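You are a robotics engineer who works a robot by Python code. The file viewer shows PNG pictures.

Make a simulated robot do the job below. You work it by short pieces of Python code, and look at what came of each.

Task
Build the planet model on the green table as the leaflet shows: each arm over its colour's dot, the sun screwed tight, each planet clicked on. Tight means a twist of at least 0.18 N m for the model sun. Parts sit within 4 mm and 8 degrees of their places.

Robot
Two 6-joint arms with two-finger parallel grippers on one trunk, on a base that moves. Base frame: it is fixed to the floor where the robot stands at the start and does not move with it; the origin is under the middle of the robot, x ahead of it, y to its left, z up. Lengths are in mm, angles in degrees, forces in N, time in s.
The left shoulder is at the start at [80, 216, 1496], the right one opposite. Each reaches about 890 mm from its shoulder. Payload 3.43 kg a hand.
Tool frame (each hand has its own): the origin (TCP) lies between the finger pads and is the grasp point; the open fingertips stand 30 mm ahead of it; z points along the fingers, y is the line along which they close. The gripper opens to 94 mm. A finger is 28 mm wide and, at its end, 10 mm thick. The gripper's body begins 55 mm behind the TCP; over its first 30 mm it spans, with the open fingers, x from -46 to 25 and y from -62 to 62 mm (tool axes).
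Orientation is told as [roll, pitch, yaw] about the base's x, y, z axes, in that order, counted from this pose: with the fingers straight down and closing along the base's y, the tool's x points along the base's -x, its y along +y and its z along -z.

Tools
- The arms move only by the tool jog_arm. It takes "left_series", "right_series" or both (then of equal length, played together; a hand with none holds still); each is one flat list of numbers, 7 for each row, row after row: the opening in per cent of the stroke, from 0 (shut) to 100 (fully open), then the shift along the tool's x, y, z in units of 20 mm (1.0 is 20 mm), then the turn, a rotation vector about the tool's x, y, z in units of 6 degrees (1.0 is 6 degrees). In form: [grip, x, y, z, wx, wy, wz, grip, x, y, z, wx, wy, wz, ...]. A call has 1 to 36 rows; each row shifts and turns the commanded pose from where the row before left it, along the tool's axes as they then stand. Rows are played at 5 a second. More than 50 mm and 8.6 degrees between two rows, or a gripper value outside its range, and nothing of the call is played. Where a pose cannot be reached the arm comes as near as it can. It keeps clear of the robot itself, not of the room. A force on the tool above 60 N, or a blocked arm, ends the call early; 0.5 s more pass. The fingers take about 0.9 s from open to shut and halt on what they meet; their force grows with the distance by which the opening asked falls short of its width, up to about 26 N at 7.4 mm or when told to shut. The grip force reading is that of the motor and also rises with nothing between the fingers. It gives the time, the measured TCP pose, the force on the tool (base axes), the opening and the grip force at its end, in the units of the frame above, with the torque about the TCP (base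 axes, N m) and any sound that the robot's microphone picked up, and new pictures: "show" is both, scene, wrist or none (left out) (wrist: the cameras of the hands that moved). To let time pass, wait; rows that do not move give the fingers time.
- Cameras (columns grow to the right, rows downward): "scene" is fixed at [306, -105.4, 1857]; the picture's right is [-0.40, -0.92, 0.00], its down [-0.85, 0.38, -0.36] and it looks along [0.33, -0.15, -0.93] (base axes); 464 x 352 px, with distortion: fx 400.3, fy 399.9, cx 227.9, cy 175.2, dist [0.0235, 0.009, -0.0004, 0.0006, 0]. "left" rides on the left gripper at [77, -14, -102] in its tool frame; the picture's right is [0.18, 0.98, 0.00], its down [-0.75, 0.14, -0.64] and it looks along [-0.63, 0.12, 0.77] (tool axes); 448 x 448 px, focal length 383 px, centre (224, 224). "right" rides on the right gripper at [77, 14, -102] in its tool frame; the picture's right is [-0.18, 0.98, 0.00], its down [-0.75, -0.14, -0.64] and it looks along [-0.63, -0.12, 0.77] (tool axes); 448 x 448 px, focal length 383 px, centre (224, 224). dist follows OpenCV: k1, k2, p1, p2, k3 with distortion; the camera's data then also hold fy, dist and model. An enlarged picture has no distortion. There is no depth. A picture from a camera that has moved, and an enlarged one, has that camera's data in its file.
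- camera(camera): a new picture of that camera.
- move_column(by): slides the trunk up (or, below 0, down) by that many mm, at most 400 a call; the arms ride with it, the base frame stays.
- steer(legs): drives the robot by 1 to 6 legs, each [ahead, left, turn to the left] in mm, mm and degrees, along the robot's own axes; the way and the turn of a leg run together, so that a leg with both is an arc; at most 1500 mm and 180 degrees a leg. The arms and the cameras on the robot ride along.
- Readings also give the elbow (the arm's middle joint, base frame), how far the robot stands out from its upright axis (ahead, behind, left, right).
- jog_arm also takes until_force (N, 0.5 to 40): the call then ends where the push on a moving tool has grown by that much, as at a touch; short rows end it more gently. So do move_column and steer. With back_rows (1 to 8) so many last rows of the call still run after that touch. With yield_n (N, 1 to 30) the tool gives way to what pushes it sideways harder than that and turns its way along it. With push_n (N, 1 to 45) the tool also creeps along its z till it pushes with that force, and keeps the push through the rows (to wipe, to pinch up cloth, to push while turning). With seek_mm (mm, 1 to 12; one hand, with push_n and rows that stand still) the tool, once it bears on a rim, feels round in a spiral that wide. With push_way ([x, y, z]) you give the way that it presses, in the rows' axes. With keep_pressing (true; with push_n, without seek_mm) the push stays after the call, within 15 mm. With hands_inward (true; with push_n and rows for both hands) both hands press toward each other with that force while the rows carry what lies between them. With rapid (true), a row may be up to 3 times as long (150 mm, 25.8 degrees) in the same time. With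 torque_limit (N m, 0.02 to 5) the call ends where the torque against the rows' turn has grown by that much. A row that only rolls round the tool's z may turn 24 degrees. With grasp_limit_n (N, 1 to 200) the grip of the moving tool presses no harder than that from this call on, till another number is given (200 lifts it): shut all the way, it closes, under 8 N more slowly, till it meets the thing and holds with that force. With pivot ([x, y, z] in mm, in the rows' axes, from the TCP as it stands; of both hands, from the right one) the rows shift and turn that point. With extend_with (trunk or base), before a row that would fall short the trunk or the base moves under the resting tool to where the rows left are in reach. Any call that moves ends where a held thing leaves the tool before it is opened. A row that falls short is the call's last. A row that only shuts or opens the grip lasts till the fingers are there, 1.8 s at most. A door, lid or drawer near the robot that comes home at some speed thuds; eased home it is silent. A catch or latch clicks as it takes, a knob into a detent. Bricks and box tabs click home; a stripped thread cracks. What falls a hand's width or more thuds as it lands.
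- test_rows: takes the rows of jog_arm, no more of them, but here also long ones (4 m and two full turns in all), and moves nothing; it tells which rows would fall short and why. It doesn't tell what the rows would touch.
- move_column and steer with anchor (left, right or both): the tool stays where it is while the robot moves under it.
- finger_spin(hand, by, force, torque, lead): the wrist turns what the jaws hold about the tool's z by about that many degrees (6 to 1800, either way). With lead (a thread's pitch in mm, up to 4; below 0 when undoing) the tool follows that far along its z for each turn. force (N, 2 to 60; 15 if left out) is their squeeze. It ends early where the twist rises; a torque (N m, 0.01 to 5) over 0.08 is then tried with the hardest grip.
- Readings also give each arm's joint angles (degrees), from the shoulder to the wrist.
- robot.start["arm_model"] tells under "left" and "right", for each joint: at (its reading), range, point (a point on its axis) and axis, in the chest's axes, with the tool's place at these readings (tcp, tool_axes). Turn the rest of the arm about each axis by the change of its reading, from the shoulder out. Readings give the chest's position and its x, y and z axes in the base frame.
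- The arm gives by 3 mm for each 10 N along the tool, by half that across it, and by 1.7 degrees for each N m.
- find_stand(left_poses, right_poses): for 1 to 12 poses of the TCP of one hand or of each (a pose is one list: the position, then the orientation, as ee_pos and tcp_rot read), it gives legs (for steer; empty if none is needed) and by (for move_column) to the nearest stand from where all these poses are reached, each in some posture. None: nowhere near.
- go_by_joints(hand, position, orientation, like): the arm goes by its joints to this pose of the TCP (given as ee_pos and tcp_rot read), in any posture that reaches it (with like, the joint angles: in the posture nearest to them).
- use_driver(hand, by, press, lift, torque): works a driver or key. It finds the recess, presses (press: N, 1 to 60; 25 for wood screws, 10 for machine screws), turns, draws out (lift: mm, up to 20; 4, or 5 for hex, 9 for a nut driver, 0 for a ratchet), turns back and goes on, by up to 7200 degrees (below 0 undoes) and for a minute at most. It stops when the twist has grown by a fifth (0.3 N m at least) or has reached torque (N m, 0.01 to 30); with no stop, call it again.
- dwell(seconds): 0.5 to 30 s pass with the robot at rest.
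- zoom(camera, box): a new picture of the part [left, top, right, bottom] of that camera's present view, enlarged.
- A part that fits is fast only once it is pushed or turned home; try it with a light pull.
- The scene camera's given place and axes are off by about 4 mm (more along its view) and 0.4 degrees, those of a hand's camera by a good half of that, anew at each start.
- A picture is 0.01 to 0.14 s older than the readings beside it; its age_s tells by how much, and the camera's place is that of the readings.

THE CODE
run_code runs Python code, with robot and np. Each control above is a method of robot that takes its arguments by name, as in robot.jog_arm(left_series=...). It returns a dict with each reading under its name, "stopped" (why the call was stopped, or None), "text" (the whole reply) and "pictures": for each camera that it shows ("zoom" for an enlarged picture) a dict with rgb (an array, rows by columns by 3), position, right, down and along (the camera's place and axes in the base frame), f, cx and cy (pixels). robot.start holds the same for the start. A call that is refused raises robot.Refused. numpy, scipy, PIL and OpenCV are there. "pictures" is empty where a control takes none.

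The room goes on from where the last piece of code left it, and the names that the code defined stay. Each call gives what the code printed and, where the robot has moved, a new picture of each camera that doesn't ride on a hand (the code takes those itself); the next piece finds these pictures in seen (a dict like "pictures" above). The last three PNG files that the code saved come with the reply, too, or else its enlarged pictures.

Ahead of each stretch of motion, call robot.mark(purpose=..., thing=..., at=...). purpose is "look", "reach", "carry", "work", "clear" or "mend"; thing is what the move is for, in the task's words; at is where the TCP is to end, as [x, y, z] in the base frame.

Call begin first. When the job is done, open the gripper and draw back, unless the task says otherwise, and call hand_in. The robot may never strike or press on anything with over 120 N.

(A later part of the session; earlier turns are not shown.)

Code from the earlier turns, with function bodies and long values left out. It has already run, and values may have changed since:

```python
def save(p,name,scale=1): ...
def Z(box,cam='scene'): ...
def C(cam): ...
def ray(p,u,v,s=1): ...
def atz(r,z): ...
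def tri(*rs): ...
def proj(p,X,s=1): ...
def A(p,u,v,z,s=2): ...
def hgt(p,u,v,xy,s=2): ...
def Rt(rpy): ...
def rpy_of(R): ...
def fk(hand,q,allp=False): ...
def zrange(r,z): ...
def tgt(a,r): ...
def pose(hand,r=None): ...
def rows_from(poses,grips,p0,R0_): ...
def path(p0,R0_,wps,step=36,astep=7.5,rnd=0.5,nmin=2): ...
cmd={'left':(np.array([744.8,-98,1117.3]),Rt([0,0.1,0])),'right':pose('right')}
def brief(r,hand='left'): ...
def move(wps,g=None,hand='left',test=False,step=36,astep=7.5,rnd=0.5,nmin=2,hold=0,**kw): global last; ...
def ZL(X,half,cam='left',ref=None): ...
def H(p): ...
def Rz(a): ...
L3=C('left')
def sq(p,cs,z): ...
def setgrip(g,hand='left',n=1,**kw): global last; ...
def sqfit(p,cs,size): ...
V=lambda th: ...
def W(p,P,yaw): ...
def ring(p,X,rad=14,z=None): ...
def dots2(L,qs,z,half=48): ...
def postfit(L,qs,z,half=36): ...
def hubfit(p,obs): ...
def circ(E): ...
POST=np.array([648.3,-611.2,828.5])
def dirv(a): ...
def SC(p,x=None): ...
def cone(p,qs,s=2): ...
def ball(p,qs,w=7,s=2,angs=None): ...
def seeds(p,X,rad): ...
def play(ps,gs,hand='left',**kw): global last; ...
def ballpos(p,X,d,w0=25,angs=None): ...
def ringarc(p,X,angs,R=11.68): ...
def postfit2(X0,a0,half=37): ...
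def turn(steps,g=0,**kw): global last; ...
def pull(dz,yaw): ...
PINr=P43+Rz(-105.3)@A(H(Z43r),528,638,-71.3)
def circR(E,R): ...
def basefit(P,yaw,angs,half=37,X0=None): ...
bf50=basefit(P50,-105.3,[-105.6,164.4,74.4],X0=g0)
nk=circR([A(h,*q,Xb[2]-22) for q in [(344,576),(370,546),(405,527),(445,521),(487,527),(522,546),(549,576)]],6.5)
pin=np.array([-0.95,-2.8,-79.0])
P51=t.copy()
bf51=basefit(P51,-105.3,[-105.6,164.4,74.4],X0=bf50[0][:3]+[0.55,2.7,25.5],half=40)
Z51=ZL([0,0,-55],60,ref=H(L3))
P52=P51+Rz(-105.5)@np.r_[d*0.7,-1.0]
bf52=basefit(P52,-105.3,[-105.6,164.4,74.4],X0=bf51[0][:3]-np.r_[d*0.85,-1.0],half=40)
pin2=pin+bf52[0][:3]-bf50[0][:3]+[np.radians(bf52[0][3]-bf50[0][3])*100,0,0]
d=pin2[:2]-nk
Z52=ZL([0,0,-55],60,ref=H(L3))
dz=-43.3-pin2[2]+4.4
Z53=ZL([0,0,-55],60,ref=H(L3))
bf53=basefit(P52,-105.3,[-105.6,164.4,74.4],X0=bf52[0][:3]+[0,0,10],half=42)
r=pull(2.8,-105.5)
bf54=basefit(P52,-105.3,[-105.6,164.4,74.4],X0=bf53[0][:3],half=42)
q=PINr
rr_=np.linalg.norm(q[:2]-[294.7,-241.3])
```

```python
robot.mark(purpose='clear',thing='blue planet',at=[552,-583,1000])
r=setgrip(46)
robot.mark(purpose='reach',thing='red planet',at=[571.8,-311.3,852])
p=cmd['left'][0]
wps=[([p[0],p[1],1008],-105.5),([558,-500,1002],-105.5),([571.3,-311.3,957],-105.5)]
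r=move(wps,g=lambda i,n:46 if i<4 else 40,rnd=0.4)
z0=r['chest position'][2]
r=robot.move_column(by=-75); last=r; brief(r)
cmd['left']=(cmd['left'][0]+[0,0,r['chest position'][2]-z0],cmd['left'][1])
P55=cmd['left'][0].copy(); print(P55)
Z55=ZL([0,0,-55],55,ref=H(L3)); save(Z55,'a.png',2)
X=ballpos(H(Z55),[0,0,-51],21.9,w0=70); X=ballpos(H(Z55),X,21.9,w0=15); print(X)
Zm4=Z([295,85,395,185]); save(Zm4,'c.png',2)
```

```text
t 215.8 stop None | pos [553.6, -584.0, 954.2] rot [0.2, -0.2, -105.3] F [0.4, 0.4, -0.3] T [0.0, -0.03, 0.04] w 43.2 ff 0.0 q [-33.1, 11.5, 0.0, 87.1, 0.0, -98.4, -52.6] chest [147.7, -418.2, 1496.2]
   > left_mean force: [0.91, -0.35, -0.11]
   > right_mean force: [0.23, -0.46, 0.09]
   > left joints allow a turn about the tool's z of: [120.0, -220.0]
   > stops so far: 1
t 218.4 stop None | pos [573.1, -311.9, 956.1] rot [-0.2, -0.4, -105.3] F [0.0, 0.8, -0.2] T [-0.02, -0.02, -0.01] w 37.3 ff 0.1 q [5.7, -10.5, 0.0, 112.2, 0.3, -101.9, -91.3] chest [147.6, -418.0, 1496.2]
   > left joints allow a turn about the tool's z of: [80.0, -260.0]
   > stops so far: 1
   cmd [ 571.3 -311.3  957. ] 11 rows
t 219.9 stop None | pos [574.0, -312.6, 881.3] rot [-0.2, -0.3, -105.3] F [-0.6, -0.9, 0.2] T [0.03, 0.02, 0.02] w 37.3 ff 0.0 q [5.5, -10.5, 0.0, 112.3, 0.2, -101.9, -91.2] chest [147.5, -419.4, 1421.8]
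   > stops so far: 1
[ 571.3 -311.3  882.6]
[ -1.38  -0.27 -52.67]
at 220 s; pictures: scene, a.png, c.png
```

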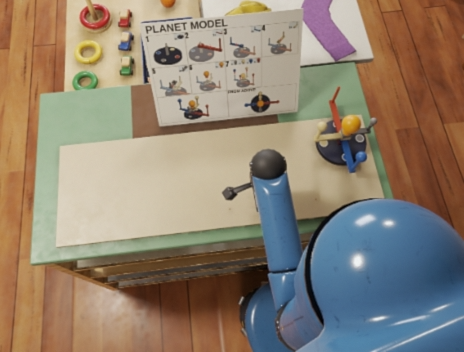

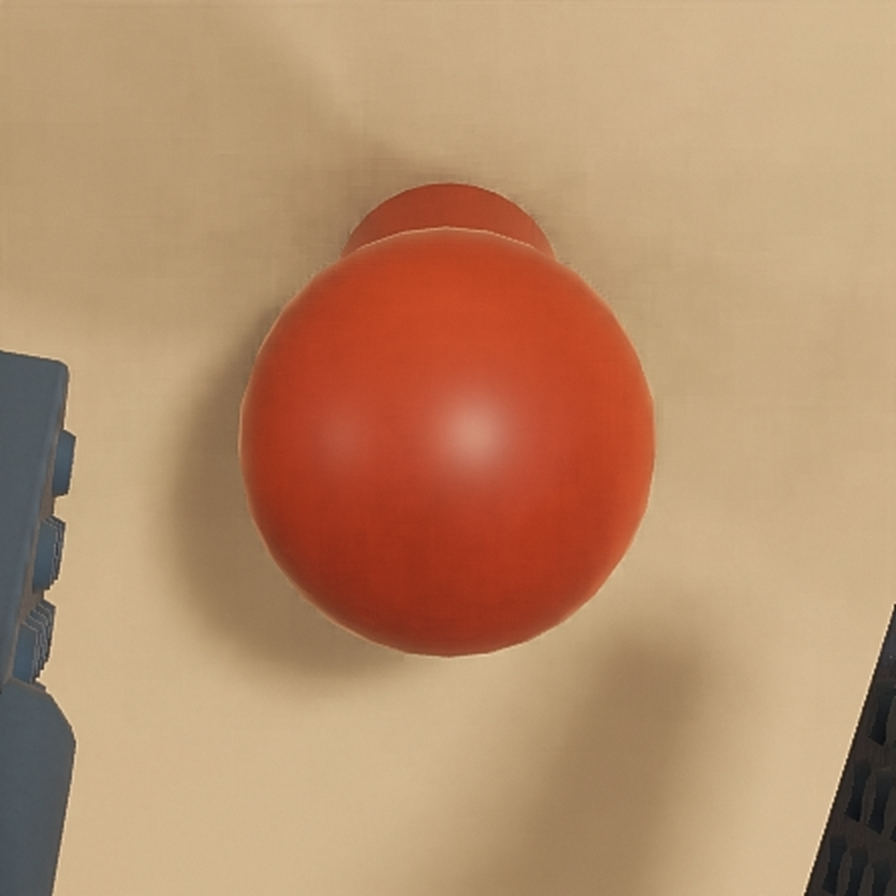

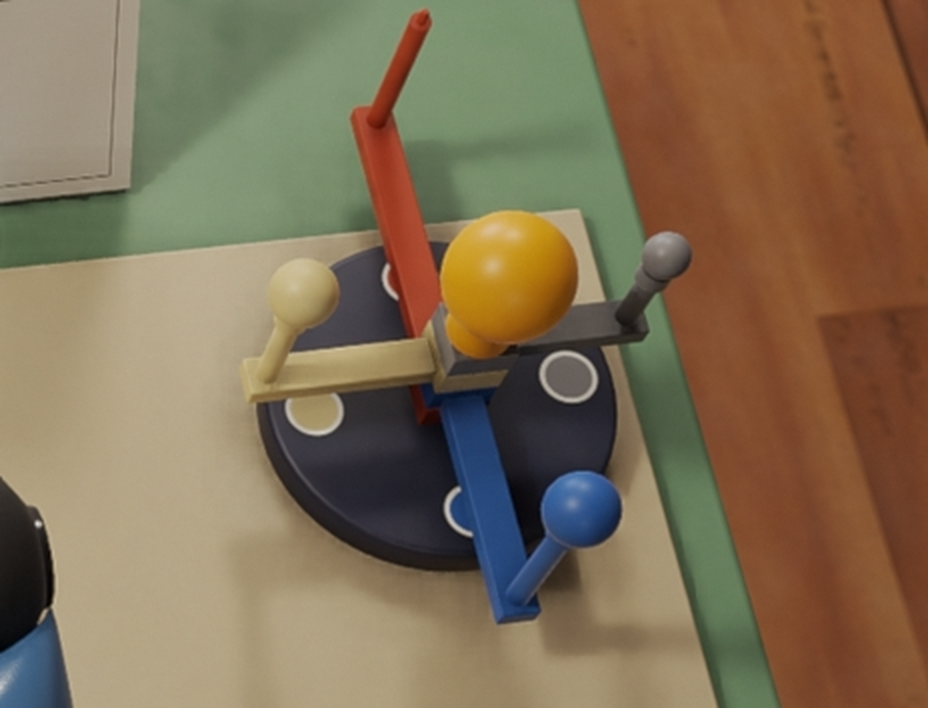

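```python
t=P55+Rz(-105.5)@(X-[0,0.4,-21])
robot.mark(purpose='reach',thing='red planet',at=t.round(1).tolist())
r=move([(t,-105.5)],g=34,step=12)
Z56=ZL([0,0,-27],55,ref=H(L3)); save(Z56,'a.png',2)
X=ballpos(H(Z56),[0,0,-21],21.9,w0=45); X=ballpos(H(Z56),X,21.9,w0=15); print(X)
assert np.linalg.norm(X-[0,0,-21])<3
if abs(X[1]+0.15)>0.3:
    t=cmd['left'][0]+Rz(-105.5)@np.array([0,0.75*(X[1]+0.15),0])
    r=play([(t,-105.5),(t,-105.5)],[30,0])
else: r=setgrip(0)
Z57=ZL([0,0,-27],55,ref=H(L3)); save(Z57,'b.png',2)
q=PINr+[-1,1,0]; p=cmd['left'][0]
wps=[([p[0]+6,p[1]-6,895],-105.5),([735,-495,980],-105.5),([q[0]-4,q[1]+22,1000],-105.5),([q[0],q[1],987],-105.5)]
_=move(wps,test=True)
```

```text
t 221.4 stop None | pos [574.3, -311.8, 849.3] rot [-0.2, -0.3, -105.3] F [-1.1, -0.2, -0.4] T [0.01, 0.01, -0.04] w 32.2 ff 0.1 q [5.8, -10.7, 0.0, 106.8, 0.2, -96.3, -91.5] chest [147.4, -419.3, 1421.8]
   > left joints allow a turn about the tool's z of: [80.0, -260.0]
   > stops so far: 1
   cmd [ 571.03 -309.79  850.93] 5 rows
[ -0.56  -0.19 -20.04]
t 222.1 stop None | pos [574.4, -311.9, 849.0] rot [-0.2, -0.3, -105.3] F [0.3, 0.4, 0.1] T [0.04, 0.0, -0.02] w 20.4 ff 25.8 q [5.7, -10.7, 0.0, 106.7, 0.2, -96.2, -91.5] chest [147.4, -419.3, 1421.8]
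   > left_mean force: [-0.22, -0.2, 0.11]
   > right_mean force: [0.1, 0.09, 0.07]
   > left joints allow a turn about the tool's z of: [80.0, -260.0]
   > stops so far: 1
15 rows: every row is in reach
at 222 s; pictures: scene, a.png, b.png
```

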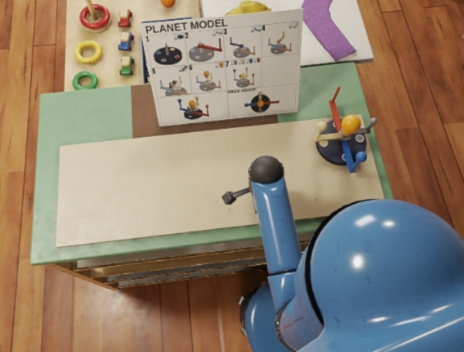

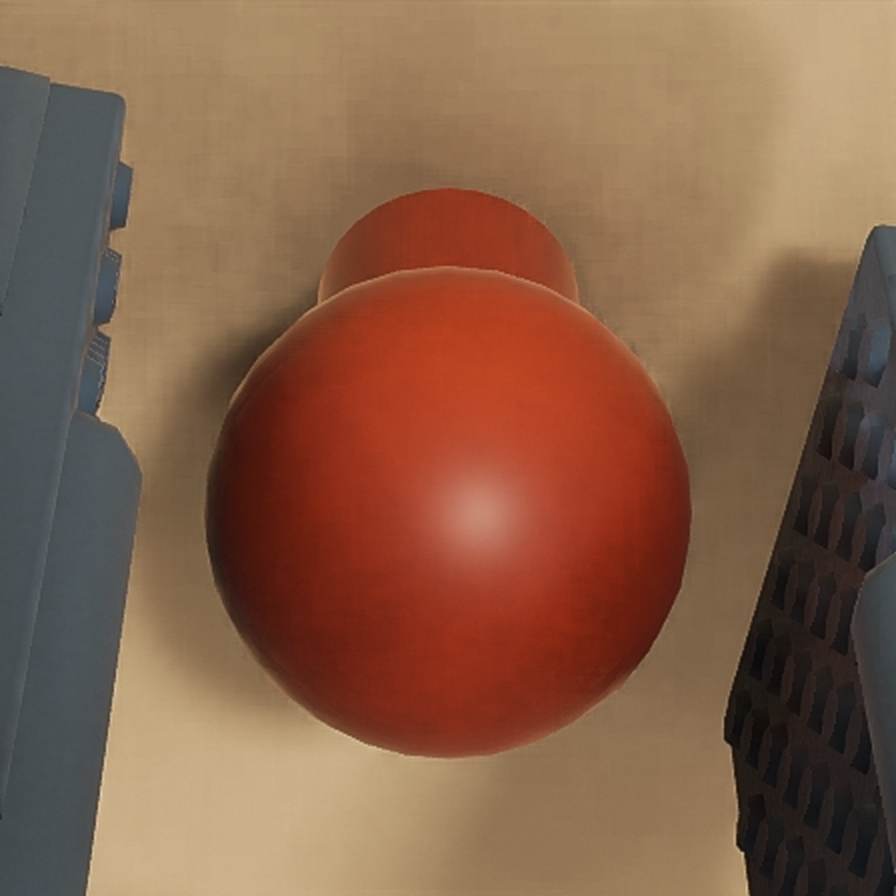

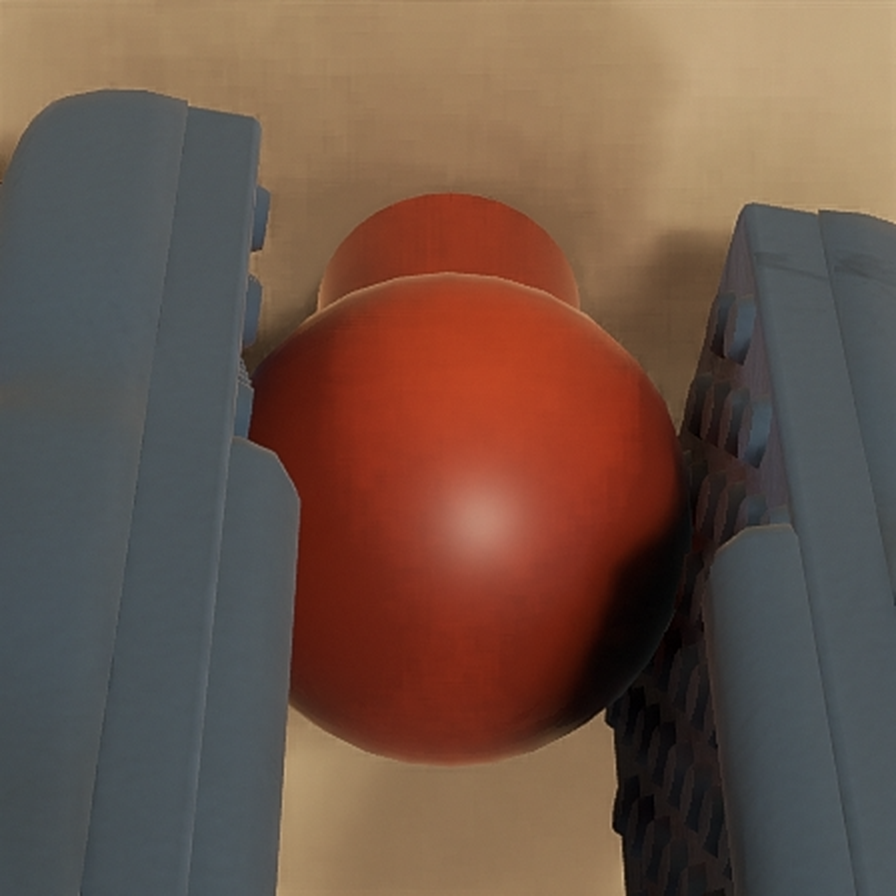

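```python
robot.mark(purpose='carry',thing='red planet',at=[round(q[0],1),round(q[1],1),951])
r=move(wps,g=0)
P58=cmd['left'][0].copy()
L58=C('left'); save(L58,'a.png',2)
Z58=ZL([0,0,-66],60,ref=H(L3)); save(Z58,'b.png',2)
```

```text
t 225.5 stop None | pos [770.2, -642.8, 987.0] rot [-0.1, -0.1, -105.3] F [0.4, -0.3, 0.2] T [-0.02, 0.0, 0.03] w 20.2 ff 25.8 q [-20.6, 50.7, 0.0, 41.0, 0.2, -91.6, -65.1] chest [147.6, -419.5, 1421.8]
   > left joints allow a turn about the tool's z of: [100.0, -230.0]
   > stops so far: 1
   cmd [ 766.85 -643.03  987.  ] 15 rows
at 226 s; pictures: scene, a.png, b.png
```

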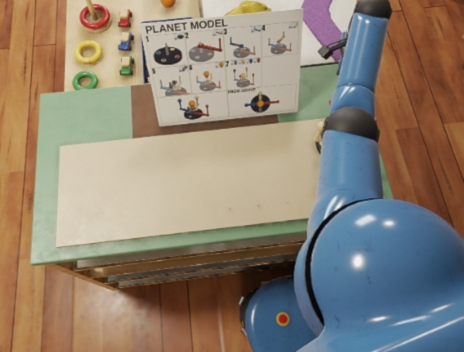

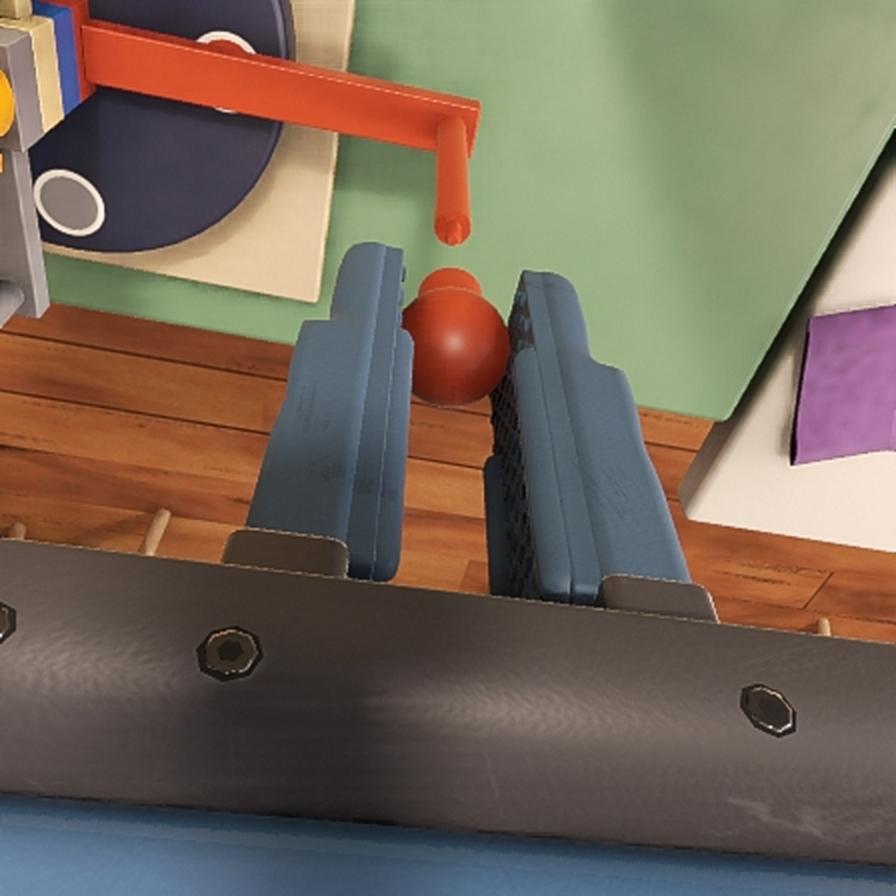

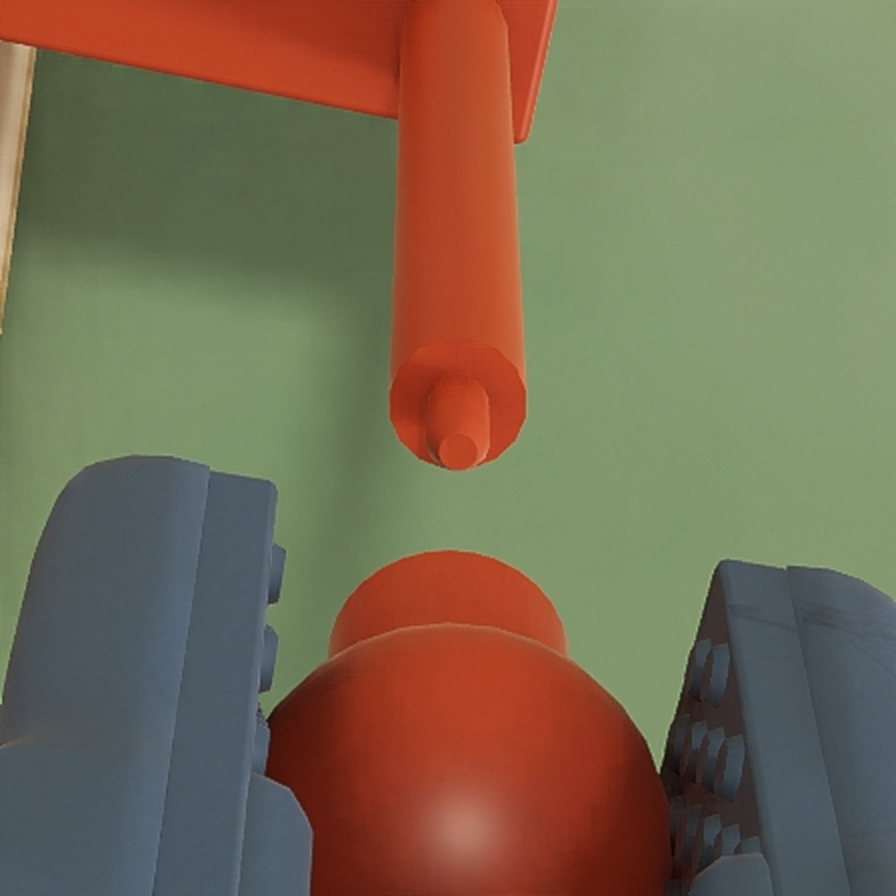

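```python
g0=A(H(L58),69,202,-159)-53.2*dirv(0)
bf58=basefit(P58,-105.3,[-105.6,-15.6],X0=g0); print(bf58)
h=H(Z58)
Xb=ballpos(H(Z57),[-0.4,-0.2,-19.8],21.9,w0=15,angs=np.r_[45:125:3,225:330:3]); print('ball',Xb)
nk=circR([A(h,*q,Xb[2]-19) for q in [(329,655),(345,607),(385,567),(448,549),(510,567),(550,607),(567,655)]],6.5); print('neck',nk)
for z in (-74,-75.5,-77): print(z,'shoulder',A(h,457,403,z),'tip',A(h,457,452,z+7),np.linalg.norm((A(h,457,403,z)-bf58[0][:3])[:2]))
```

```text
ring [  52.94 -124.63 -159.  ] 120
   ring [   0.25  -71.05 -159.  ] 46
(array([  -0.1 , -124.32, -159.32,   -0.19]), np.float64(0.0))
ball [ -0.67  -0.18 -19.29]
neck [-0.67 -0.21]
-74 shoulder [  0.26   0.64 -74.  ] tip [  0.37   0.63 -67.  ] 124.95864865842577
-75.5 shoulder [  0.91   0.77 -75.5 ] tip [  1.05   0.77 -68.5 ] 125.09342252360557
-77 shoulder [  1.56   0.91 -77.  ] tip [  1.73   0.91 -70.  ] 125.23156549280247
at 226 s; pictures: 352_zoom.png, 353_zoom.png
```

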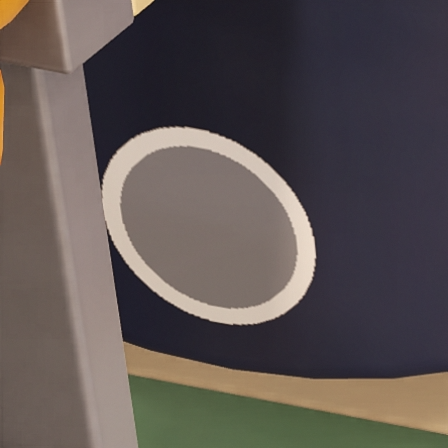

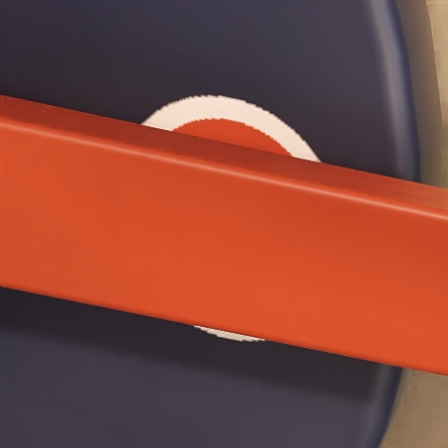

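```python
pin=np.array([1.0,0.8,-75.6])
t=P58+Rz(-105.5)@np.array([1.6,0.85,-27])
r=move([(t,-105.5)],g=0,step=10)
P59=t.copy()
bf59=basefit(P59,-105.3,[-105.6,-15.6],X0=bf58[0][:3]-[1.6,0.85,-27],half=40); print(bf59)
pin2=pin+bf59[0][:3]-bf58[0][:3]; d=pin2[:2]-nk; print(pin2,d)
Z59=ZL([0,0,-66],60,ref=H(L3)); save(Z59,'a.png',2)
L59=C('left'); save(L59,'b.png',2)
```

```text
t 226.9 stop None | pos [770.6, -644.8, 959.2] rot [-0.1, -0.1, -105.3] F [-0.2, 0.1, 0.1] T [0.02, -0.03, -0.02] w 20.2 ff 25.8 q [-20.7, 52.9, 0.0, 31.5, 0.2, -84.4, -65.1] chest [147.6, -419.5, 1421.8]
   > left joints allow a turn about the tool's z of: [100.0, -230.0]
   > stops so far: 1
   cmd [ 767.24 -644.8   960.  ] 5 rows
   ring [  52.83 -126.09 -132.32] 98
   ring [  -0.31  -72.19 -132.32] 37
(array([  -1.14, -125.05, -130.93,   -0.11]), np.float64(0.0))
[ -0.04   0.07 -47.21] [0.63 0.28]
at 227 s; pictures: scene, a.png, b.png
```

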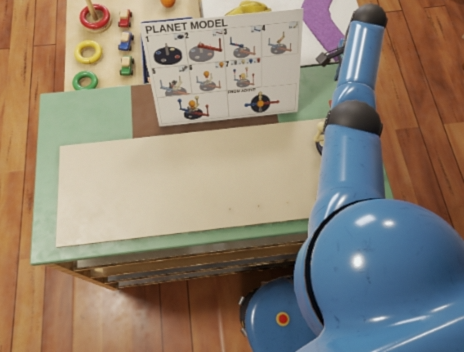

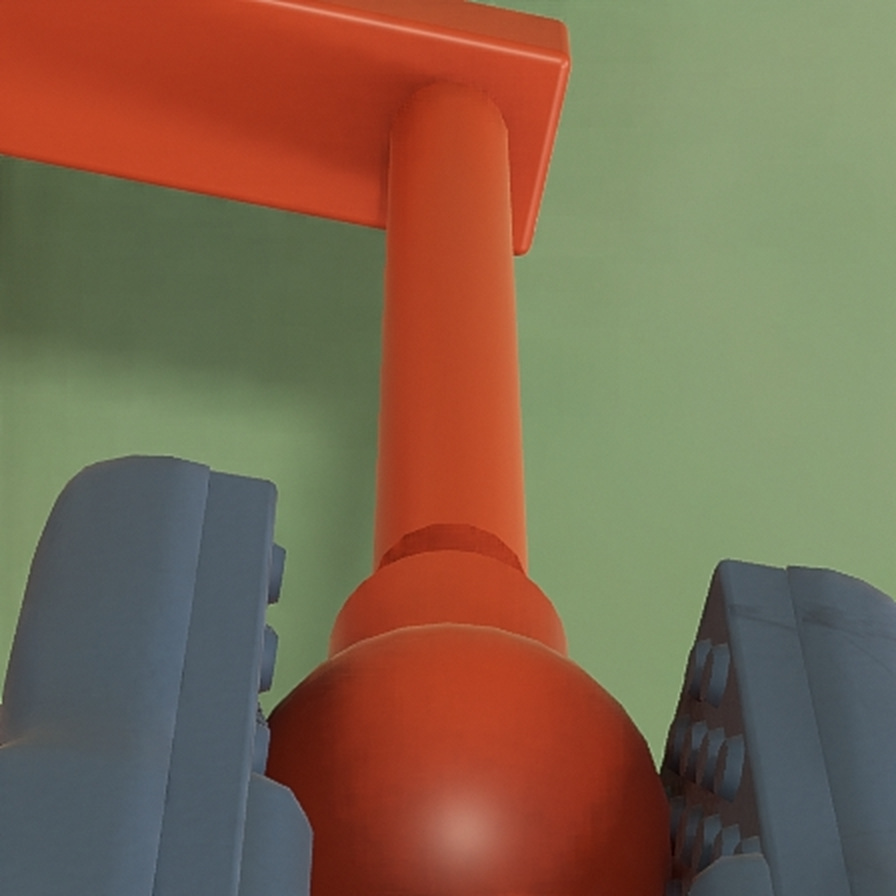

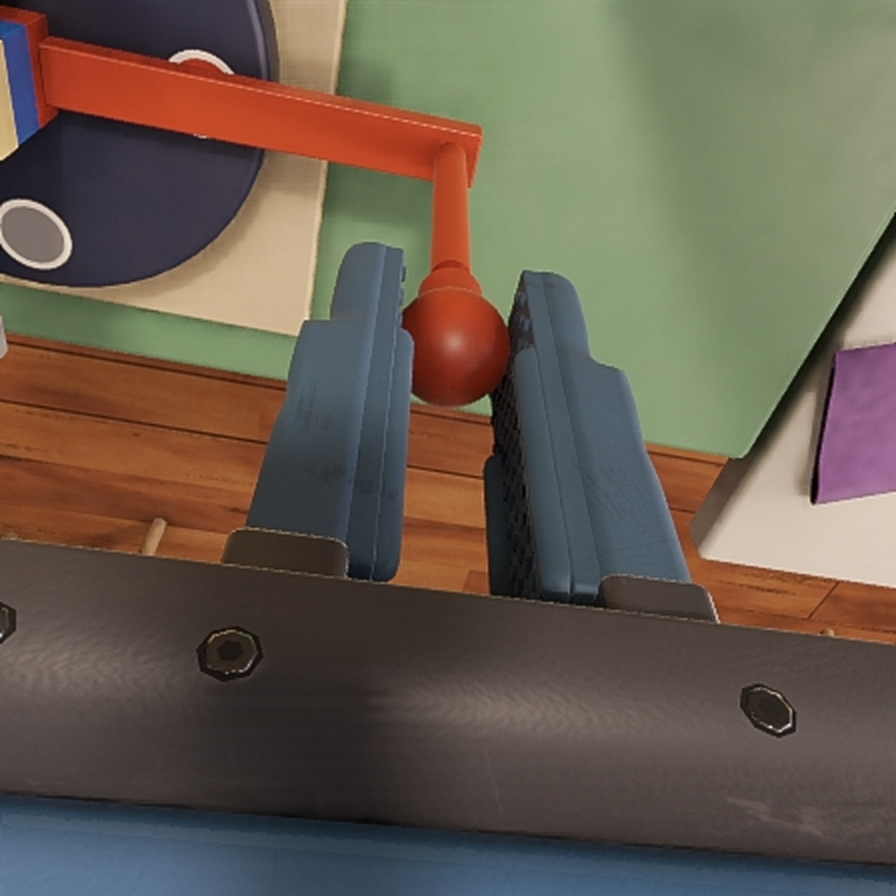

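```python
c_=circR([A(H(Z59),*q,-47.7) for q in [(381,564),(402,536),(430,525),(460,523),(495,535),(521,565)]],4.4); print(c_-nk)
d=(d+c_-nk)/2; assert np.linalg.norm(d)<1.3
P60=P59+Rz(-105.5)@np.r_[d*0.85,0]
robot.mark(purpose='work',thing='red planet',at=[round(P60[0],1),round(P60[1],1),951])
r=play([(P60-[0,0,0.7+1.2*i],-105.5) for i in range(0,11)],[0]*11,until_force=9)
Z60=ZL([0,0,-66],60,ref=H(L3)); save(Z60,'a.png',2)
L60=C('left'); save(L60,'b.png',2)
```

```text
[0.8  0.32]
t 229.5 stop None | pos [770.3, -647.4, 948.8] rot [-0.1, -0.1, -105.3] F [0.2, 1.2, 6.7] T [0.02, 0.02, -0.01] w 20.2 ff 25.9 q [-20.8, 55.5, 0.0, 24.3, 0.2, -79.8, -65.0] chest [146.0, -418.7, 1421.7]
   > left joints allow a turn about the tool's z of: [100.0, -230.0]
   > heard: snap
   > stops so far: 1
at 229 s; pictures: scene, a.png, b.png
```

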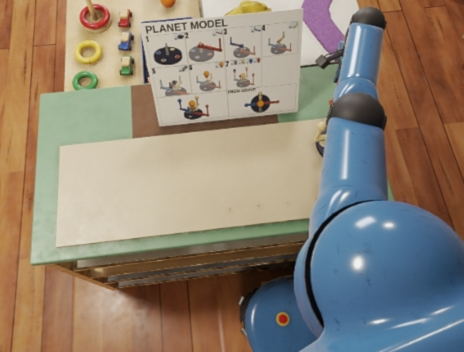

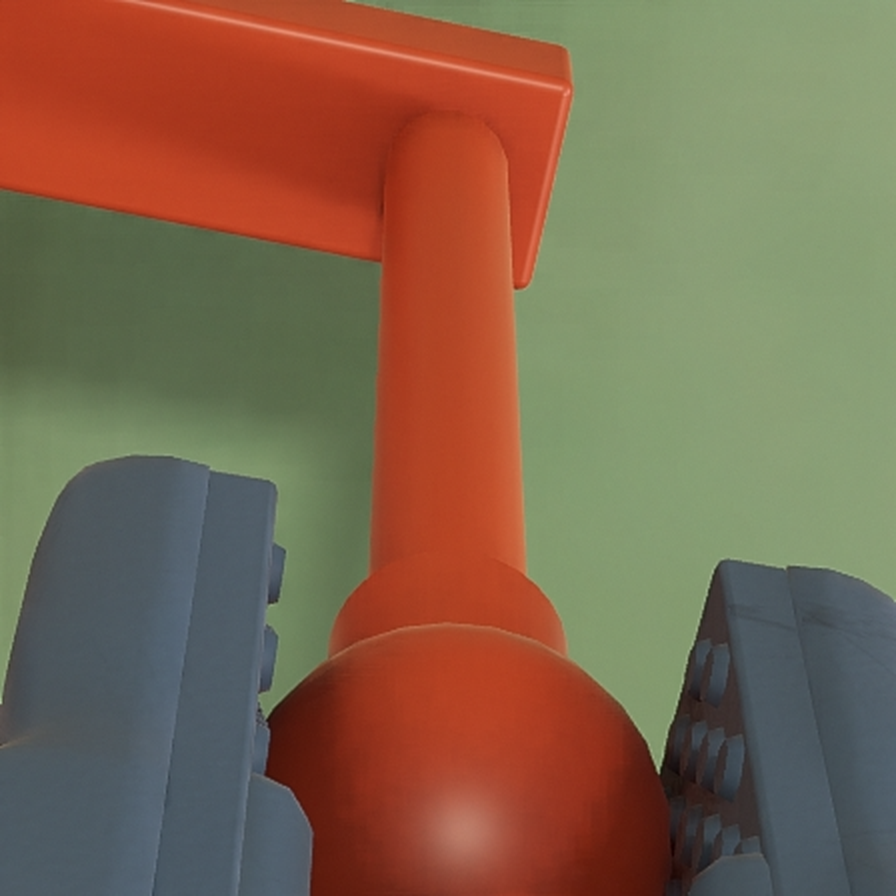

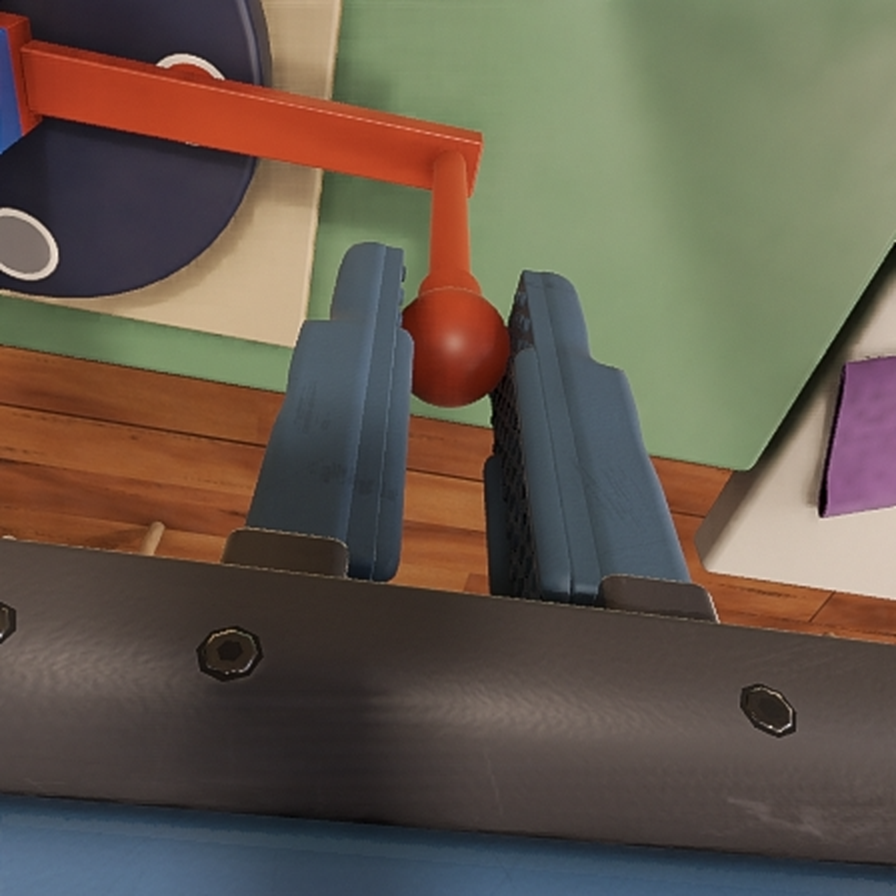

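```python
robot.mark(purpose='work',thing='red planet',at=(cmd['left'][0]+[0,0,4.6]).round(1).tolist())
r=pull(4.6,-105.5)
Z61=ZL([0,0,-66],60,ref=H(L3)); save(Z61,'a.png',2)
p=cmd['left'][0]
wps=[([p[0],p[1],1008],-105.5),([745,-520,995],-105.5),([700,-420,960],-105.5)]
_=move(wps,test=True)
```

```text
t 231.1 stop None | pos [770.2, -647.2, 948.8] rot [0.0, -0.2, -105.3] F [2.1, -1.8, -3.4] T [-0.07, -0.08, 0.0] w 20.2 ff 26.0 q [-20.8, 53.6, 0.0, 28.3, 0.2, -81.8, -65.0] chest [148.3, -418.8, 1419.6]
   > left_mean force: [1.63, -1.71, -3.06]
   > right_mean force: [-0.43, -0.34, 0.07]
   > left joints allow a turn about the tool's z of: [100.0, -230.0]
   > stops so far: 1
11 rows: every row is in reach
at 231 s; pictures: scene, a.png
```

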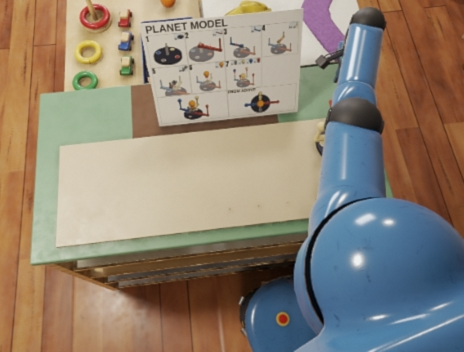

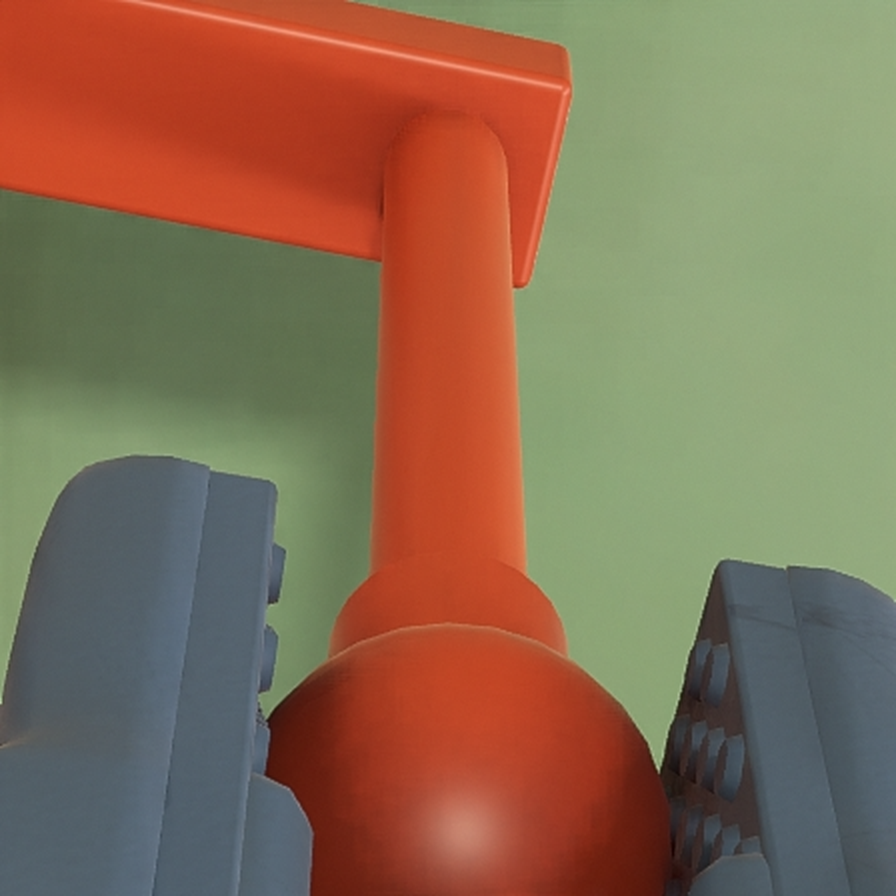

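```python
robot.mark(purpose='clear',thing='red planet',at=[705,-390,958])
r=setgrip(42)
p=cmd['left'][0]
wps=[([p[0],p[1],1010],-105.5),([745,-510,997],-105.5),([705,-390,958],-105.5)]
r=move(wps,g=lambda i,n:42 if i<3 else 100,rnd=0.4)
L62=C('left'); save(L62,'a.png',2)
Zm5=Z([290,72,400,182]); save(Zm5,'b.png',2)
save(C('scene'),'c.png',2)
```

```text
t 232.8 stop None | pos [769.3, -646.9, 950.3] rot [0.0, -0.1, -105.3] F [-0.1, 0.0, 0.3] T [0.0, -0.03, -0.01] w 39.1 ff 0.0 q [-20.8, 54.1, 0.0, 27.3, 0.1, -81.3, -65.0] chest [147.4, -418.9, 1420.3]
   > left_mean force: [1.07, -0.33, -0.6]
   > right_mean force: [0.0, -0.02, -0.01]
   > left joints allow a turn about the tool's z of: [100.0, -230.0]
   > stops so far: 1
t 235.4 stop None | pos [705.3, -390.8, 956.6] rot [0.0, -0.2, -105.3] F [0.4, -0.3, 0.6] T [0.01, -0.02, -0.02] w 93.9 ff 0.1 q [-0.3, 14.7, 0.0, 96.9, 0.2, -111.6, -85.4] chest [147.6, -418.7, 1420.3]
   > left joints allow a turn about the tool's z of: [80.0, -250.0]
   > stops so far: 1
   cmd [ 705. -390.  958.] 11 rows
at 235 s; pictures: scene, a.png, b.png, c.png
```

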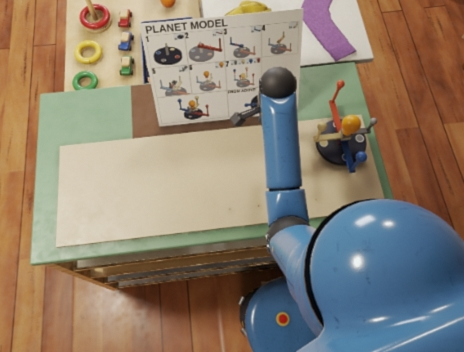

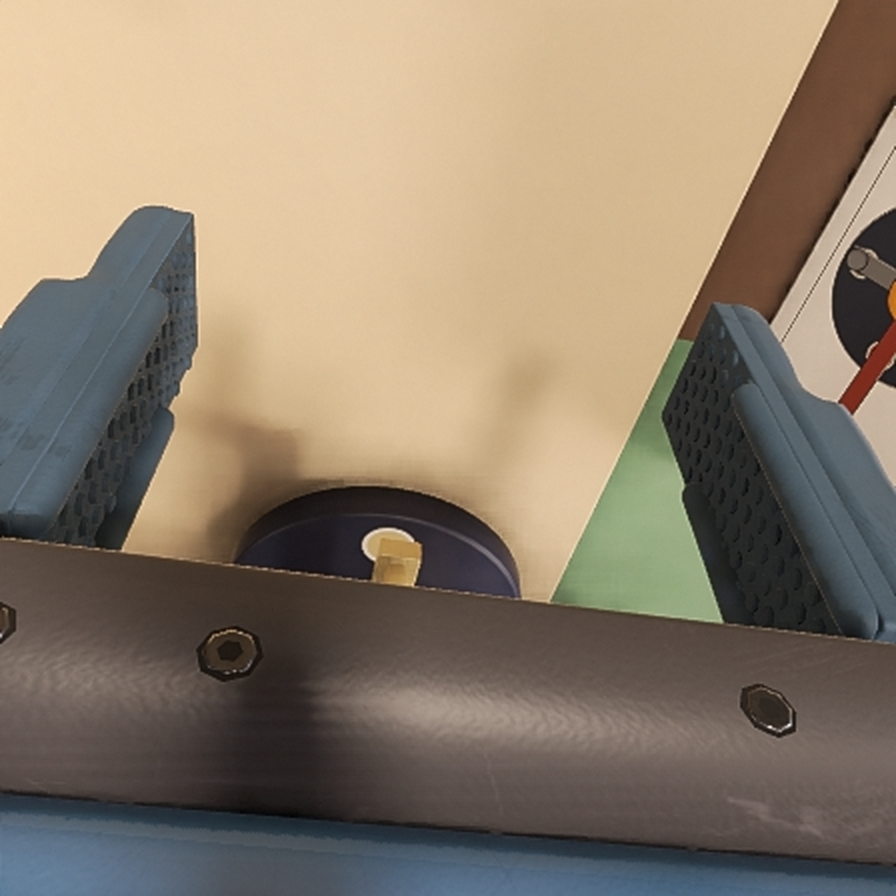

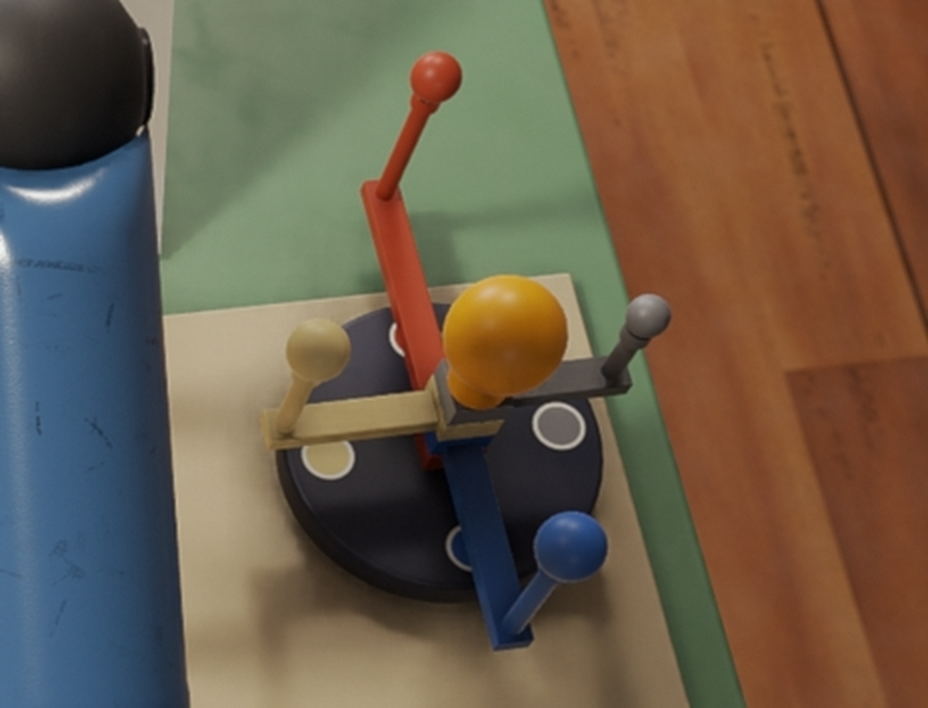

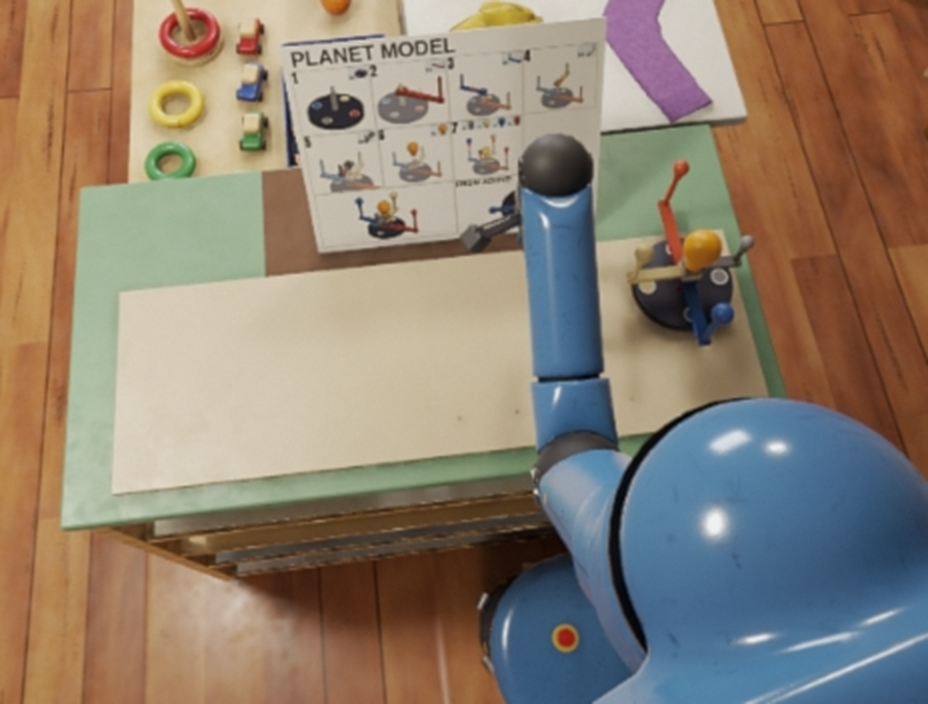

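```python
sm=SC(Zm5); sun=A(sm,505,334,925.3); print('sun',sun,'post',POST)
dc,dg=A(sm,328,456,828.5),A(sm,559,425,828.5); a0=np.degrees(np.arctan2(*(dc-dg)[1::-1])); cc=(dc+dg)/2; print(cc,a0)
for k,uv,rad,a in [('red',(436,76),11,a0-90),('cream',(318,349),13,a0),('blue',(571,546),14,a0+90),('grey',(648,316),9,a0+180)]:
    X=A(sm,*uv,912+8+rad); v=Rz(-a)@(X-cc); print(k,'radius',v[0].round(1),'aside',v[1].round(1),'deg',np.degrees(np.arctan2(v[1],v[0])).round(1))
save(Z([205,175,285,235]),'a.png',2)
```

```text
sun [ 649.4  -611.91  925.3 ] post [ 648.3 -611.2  828.5]
[ 649.08 -611.69  828.5 ] 74.39833577654808
red radius 123.6 aside -0.6 deg -0.3
cream radius 80.3 aside -0.9 deg -0.7
blue radius 100.1 aside -2.1 deg -1.2
grey radius 58.9 aside -1.9 deg -1.8
at 235 s; pictures: a.png
```

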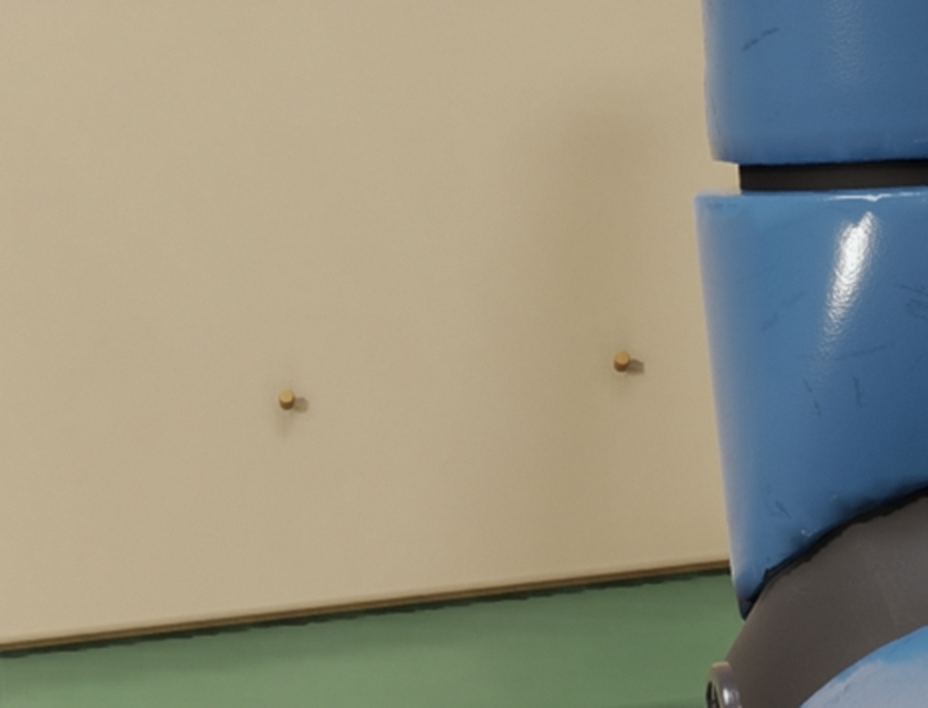

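Request:
hand_in()

```text
Handed in.
```

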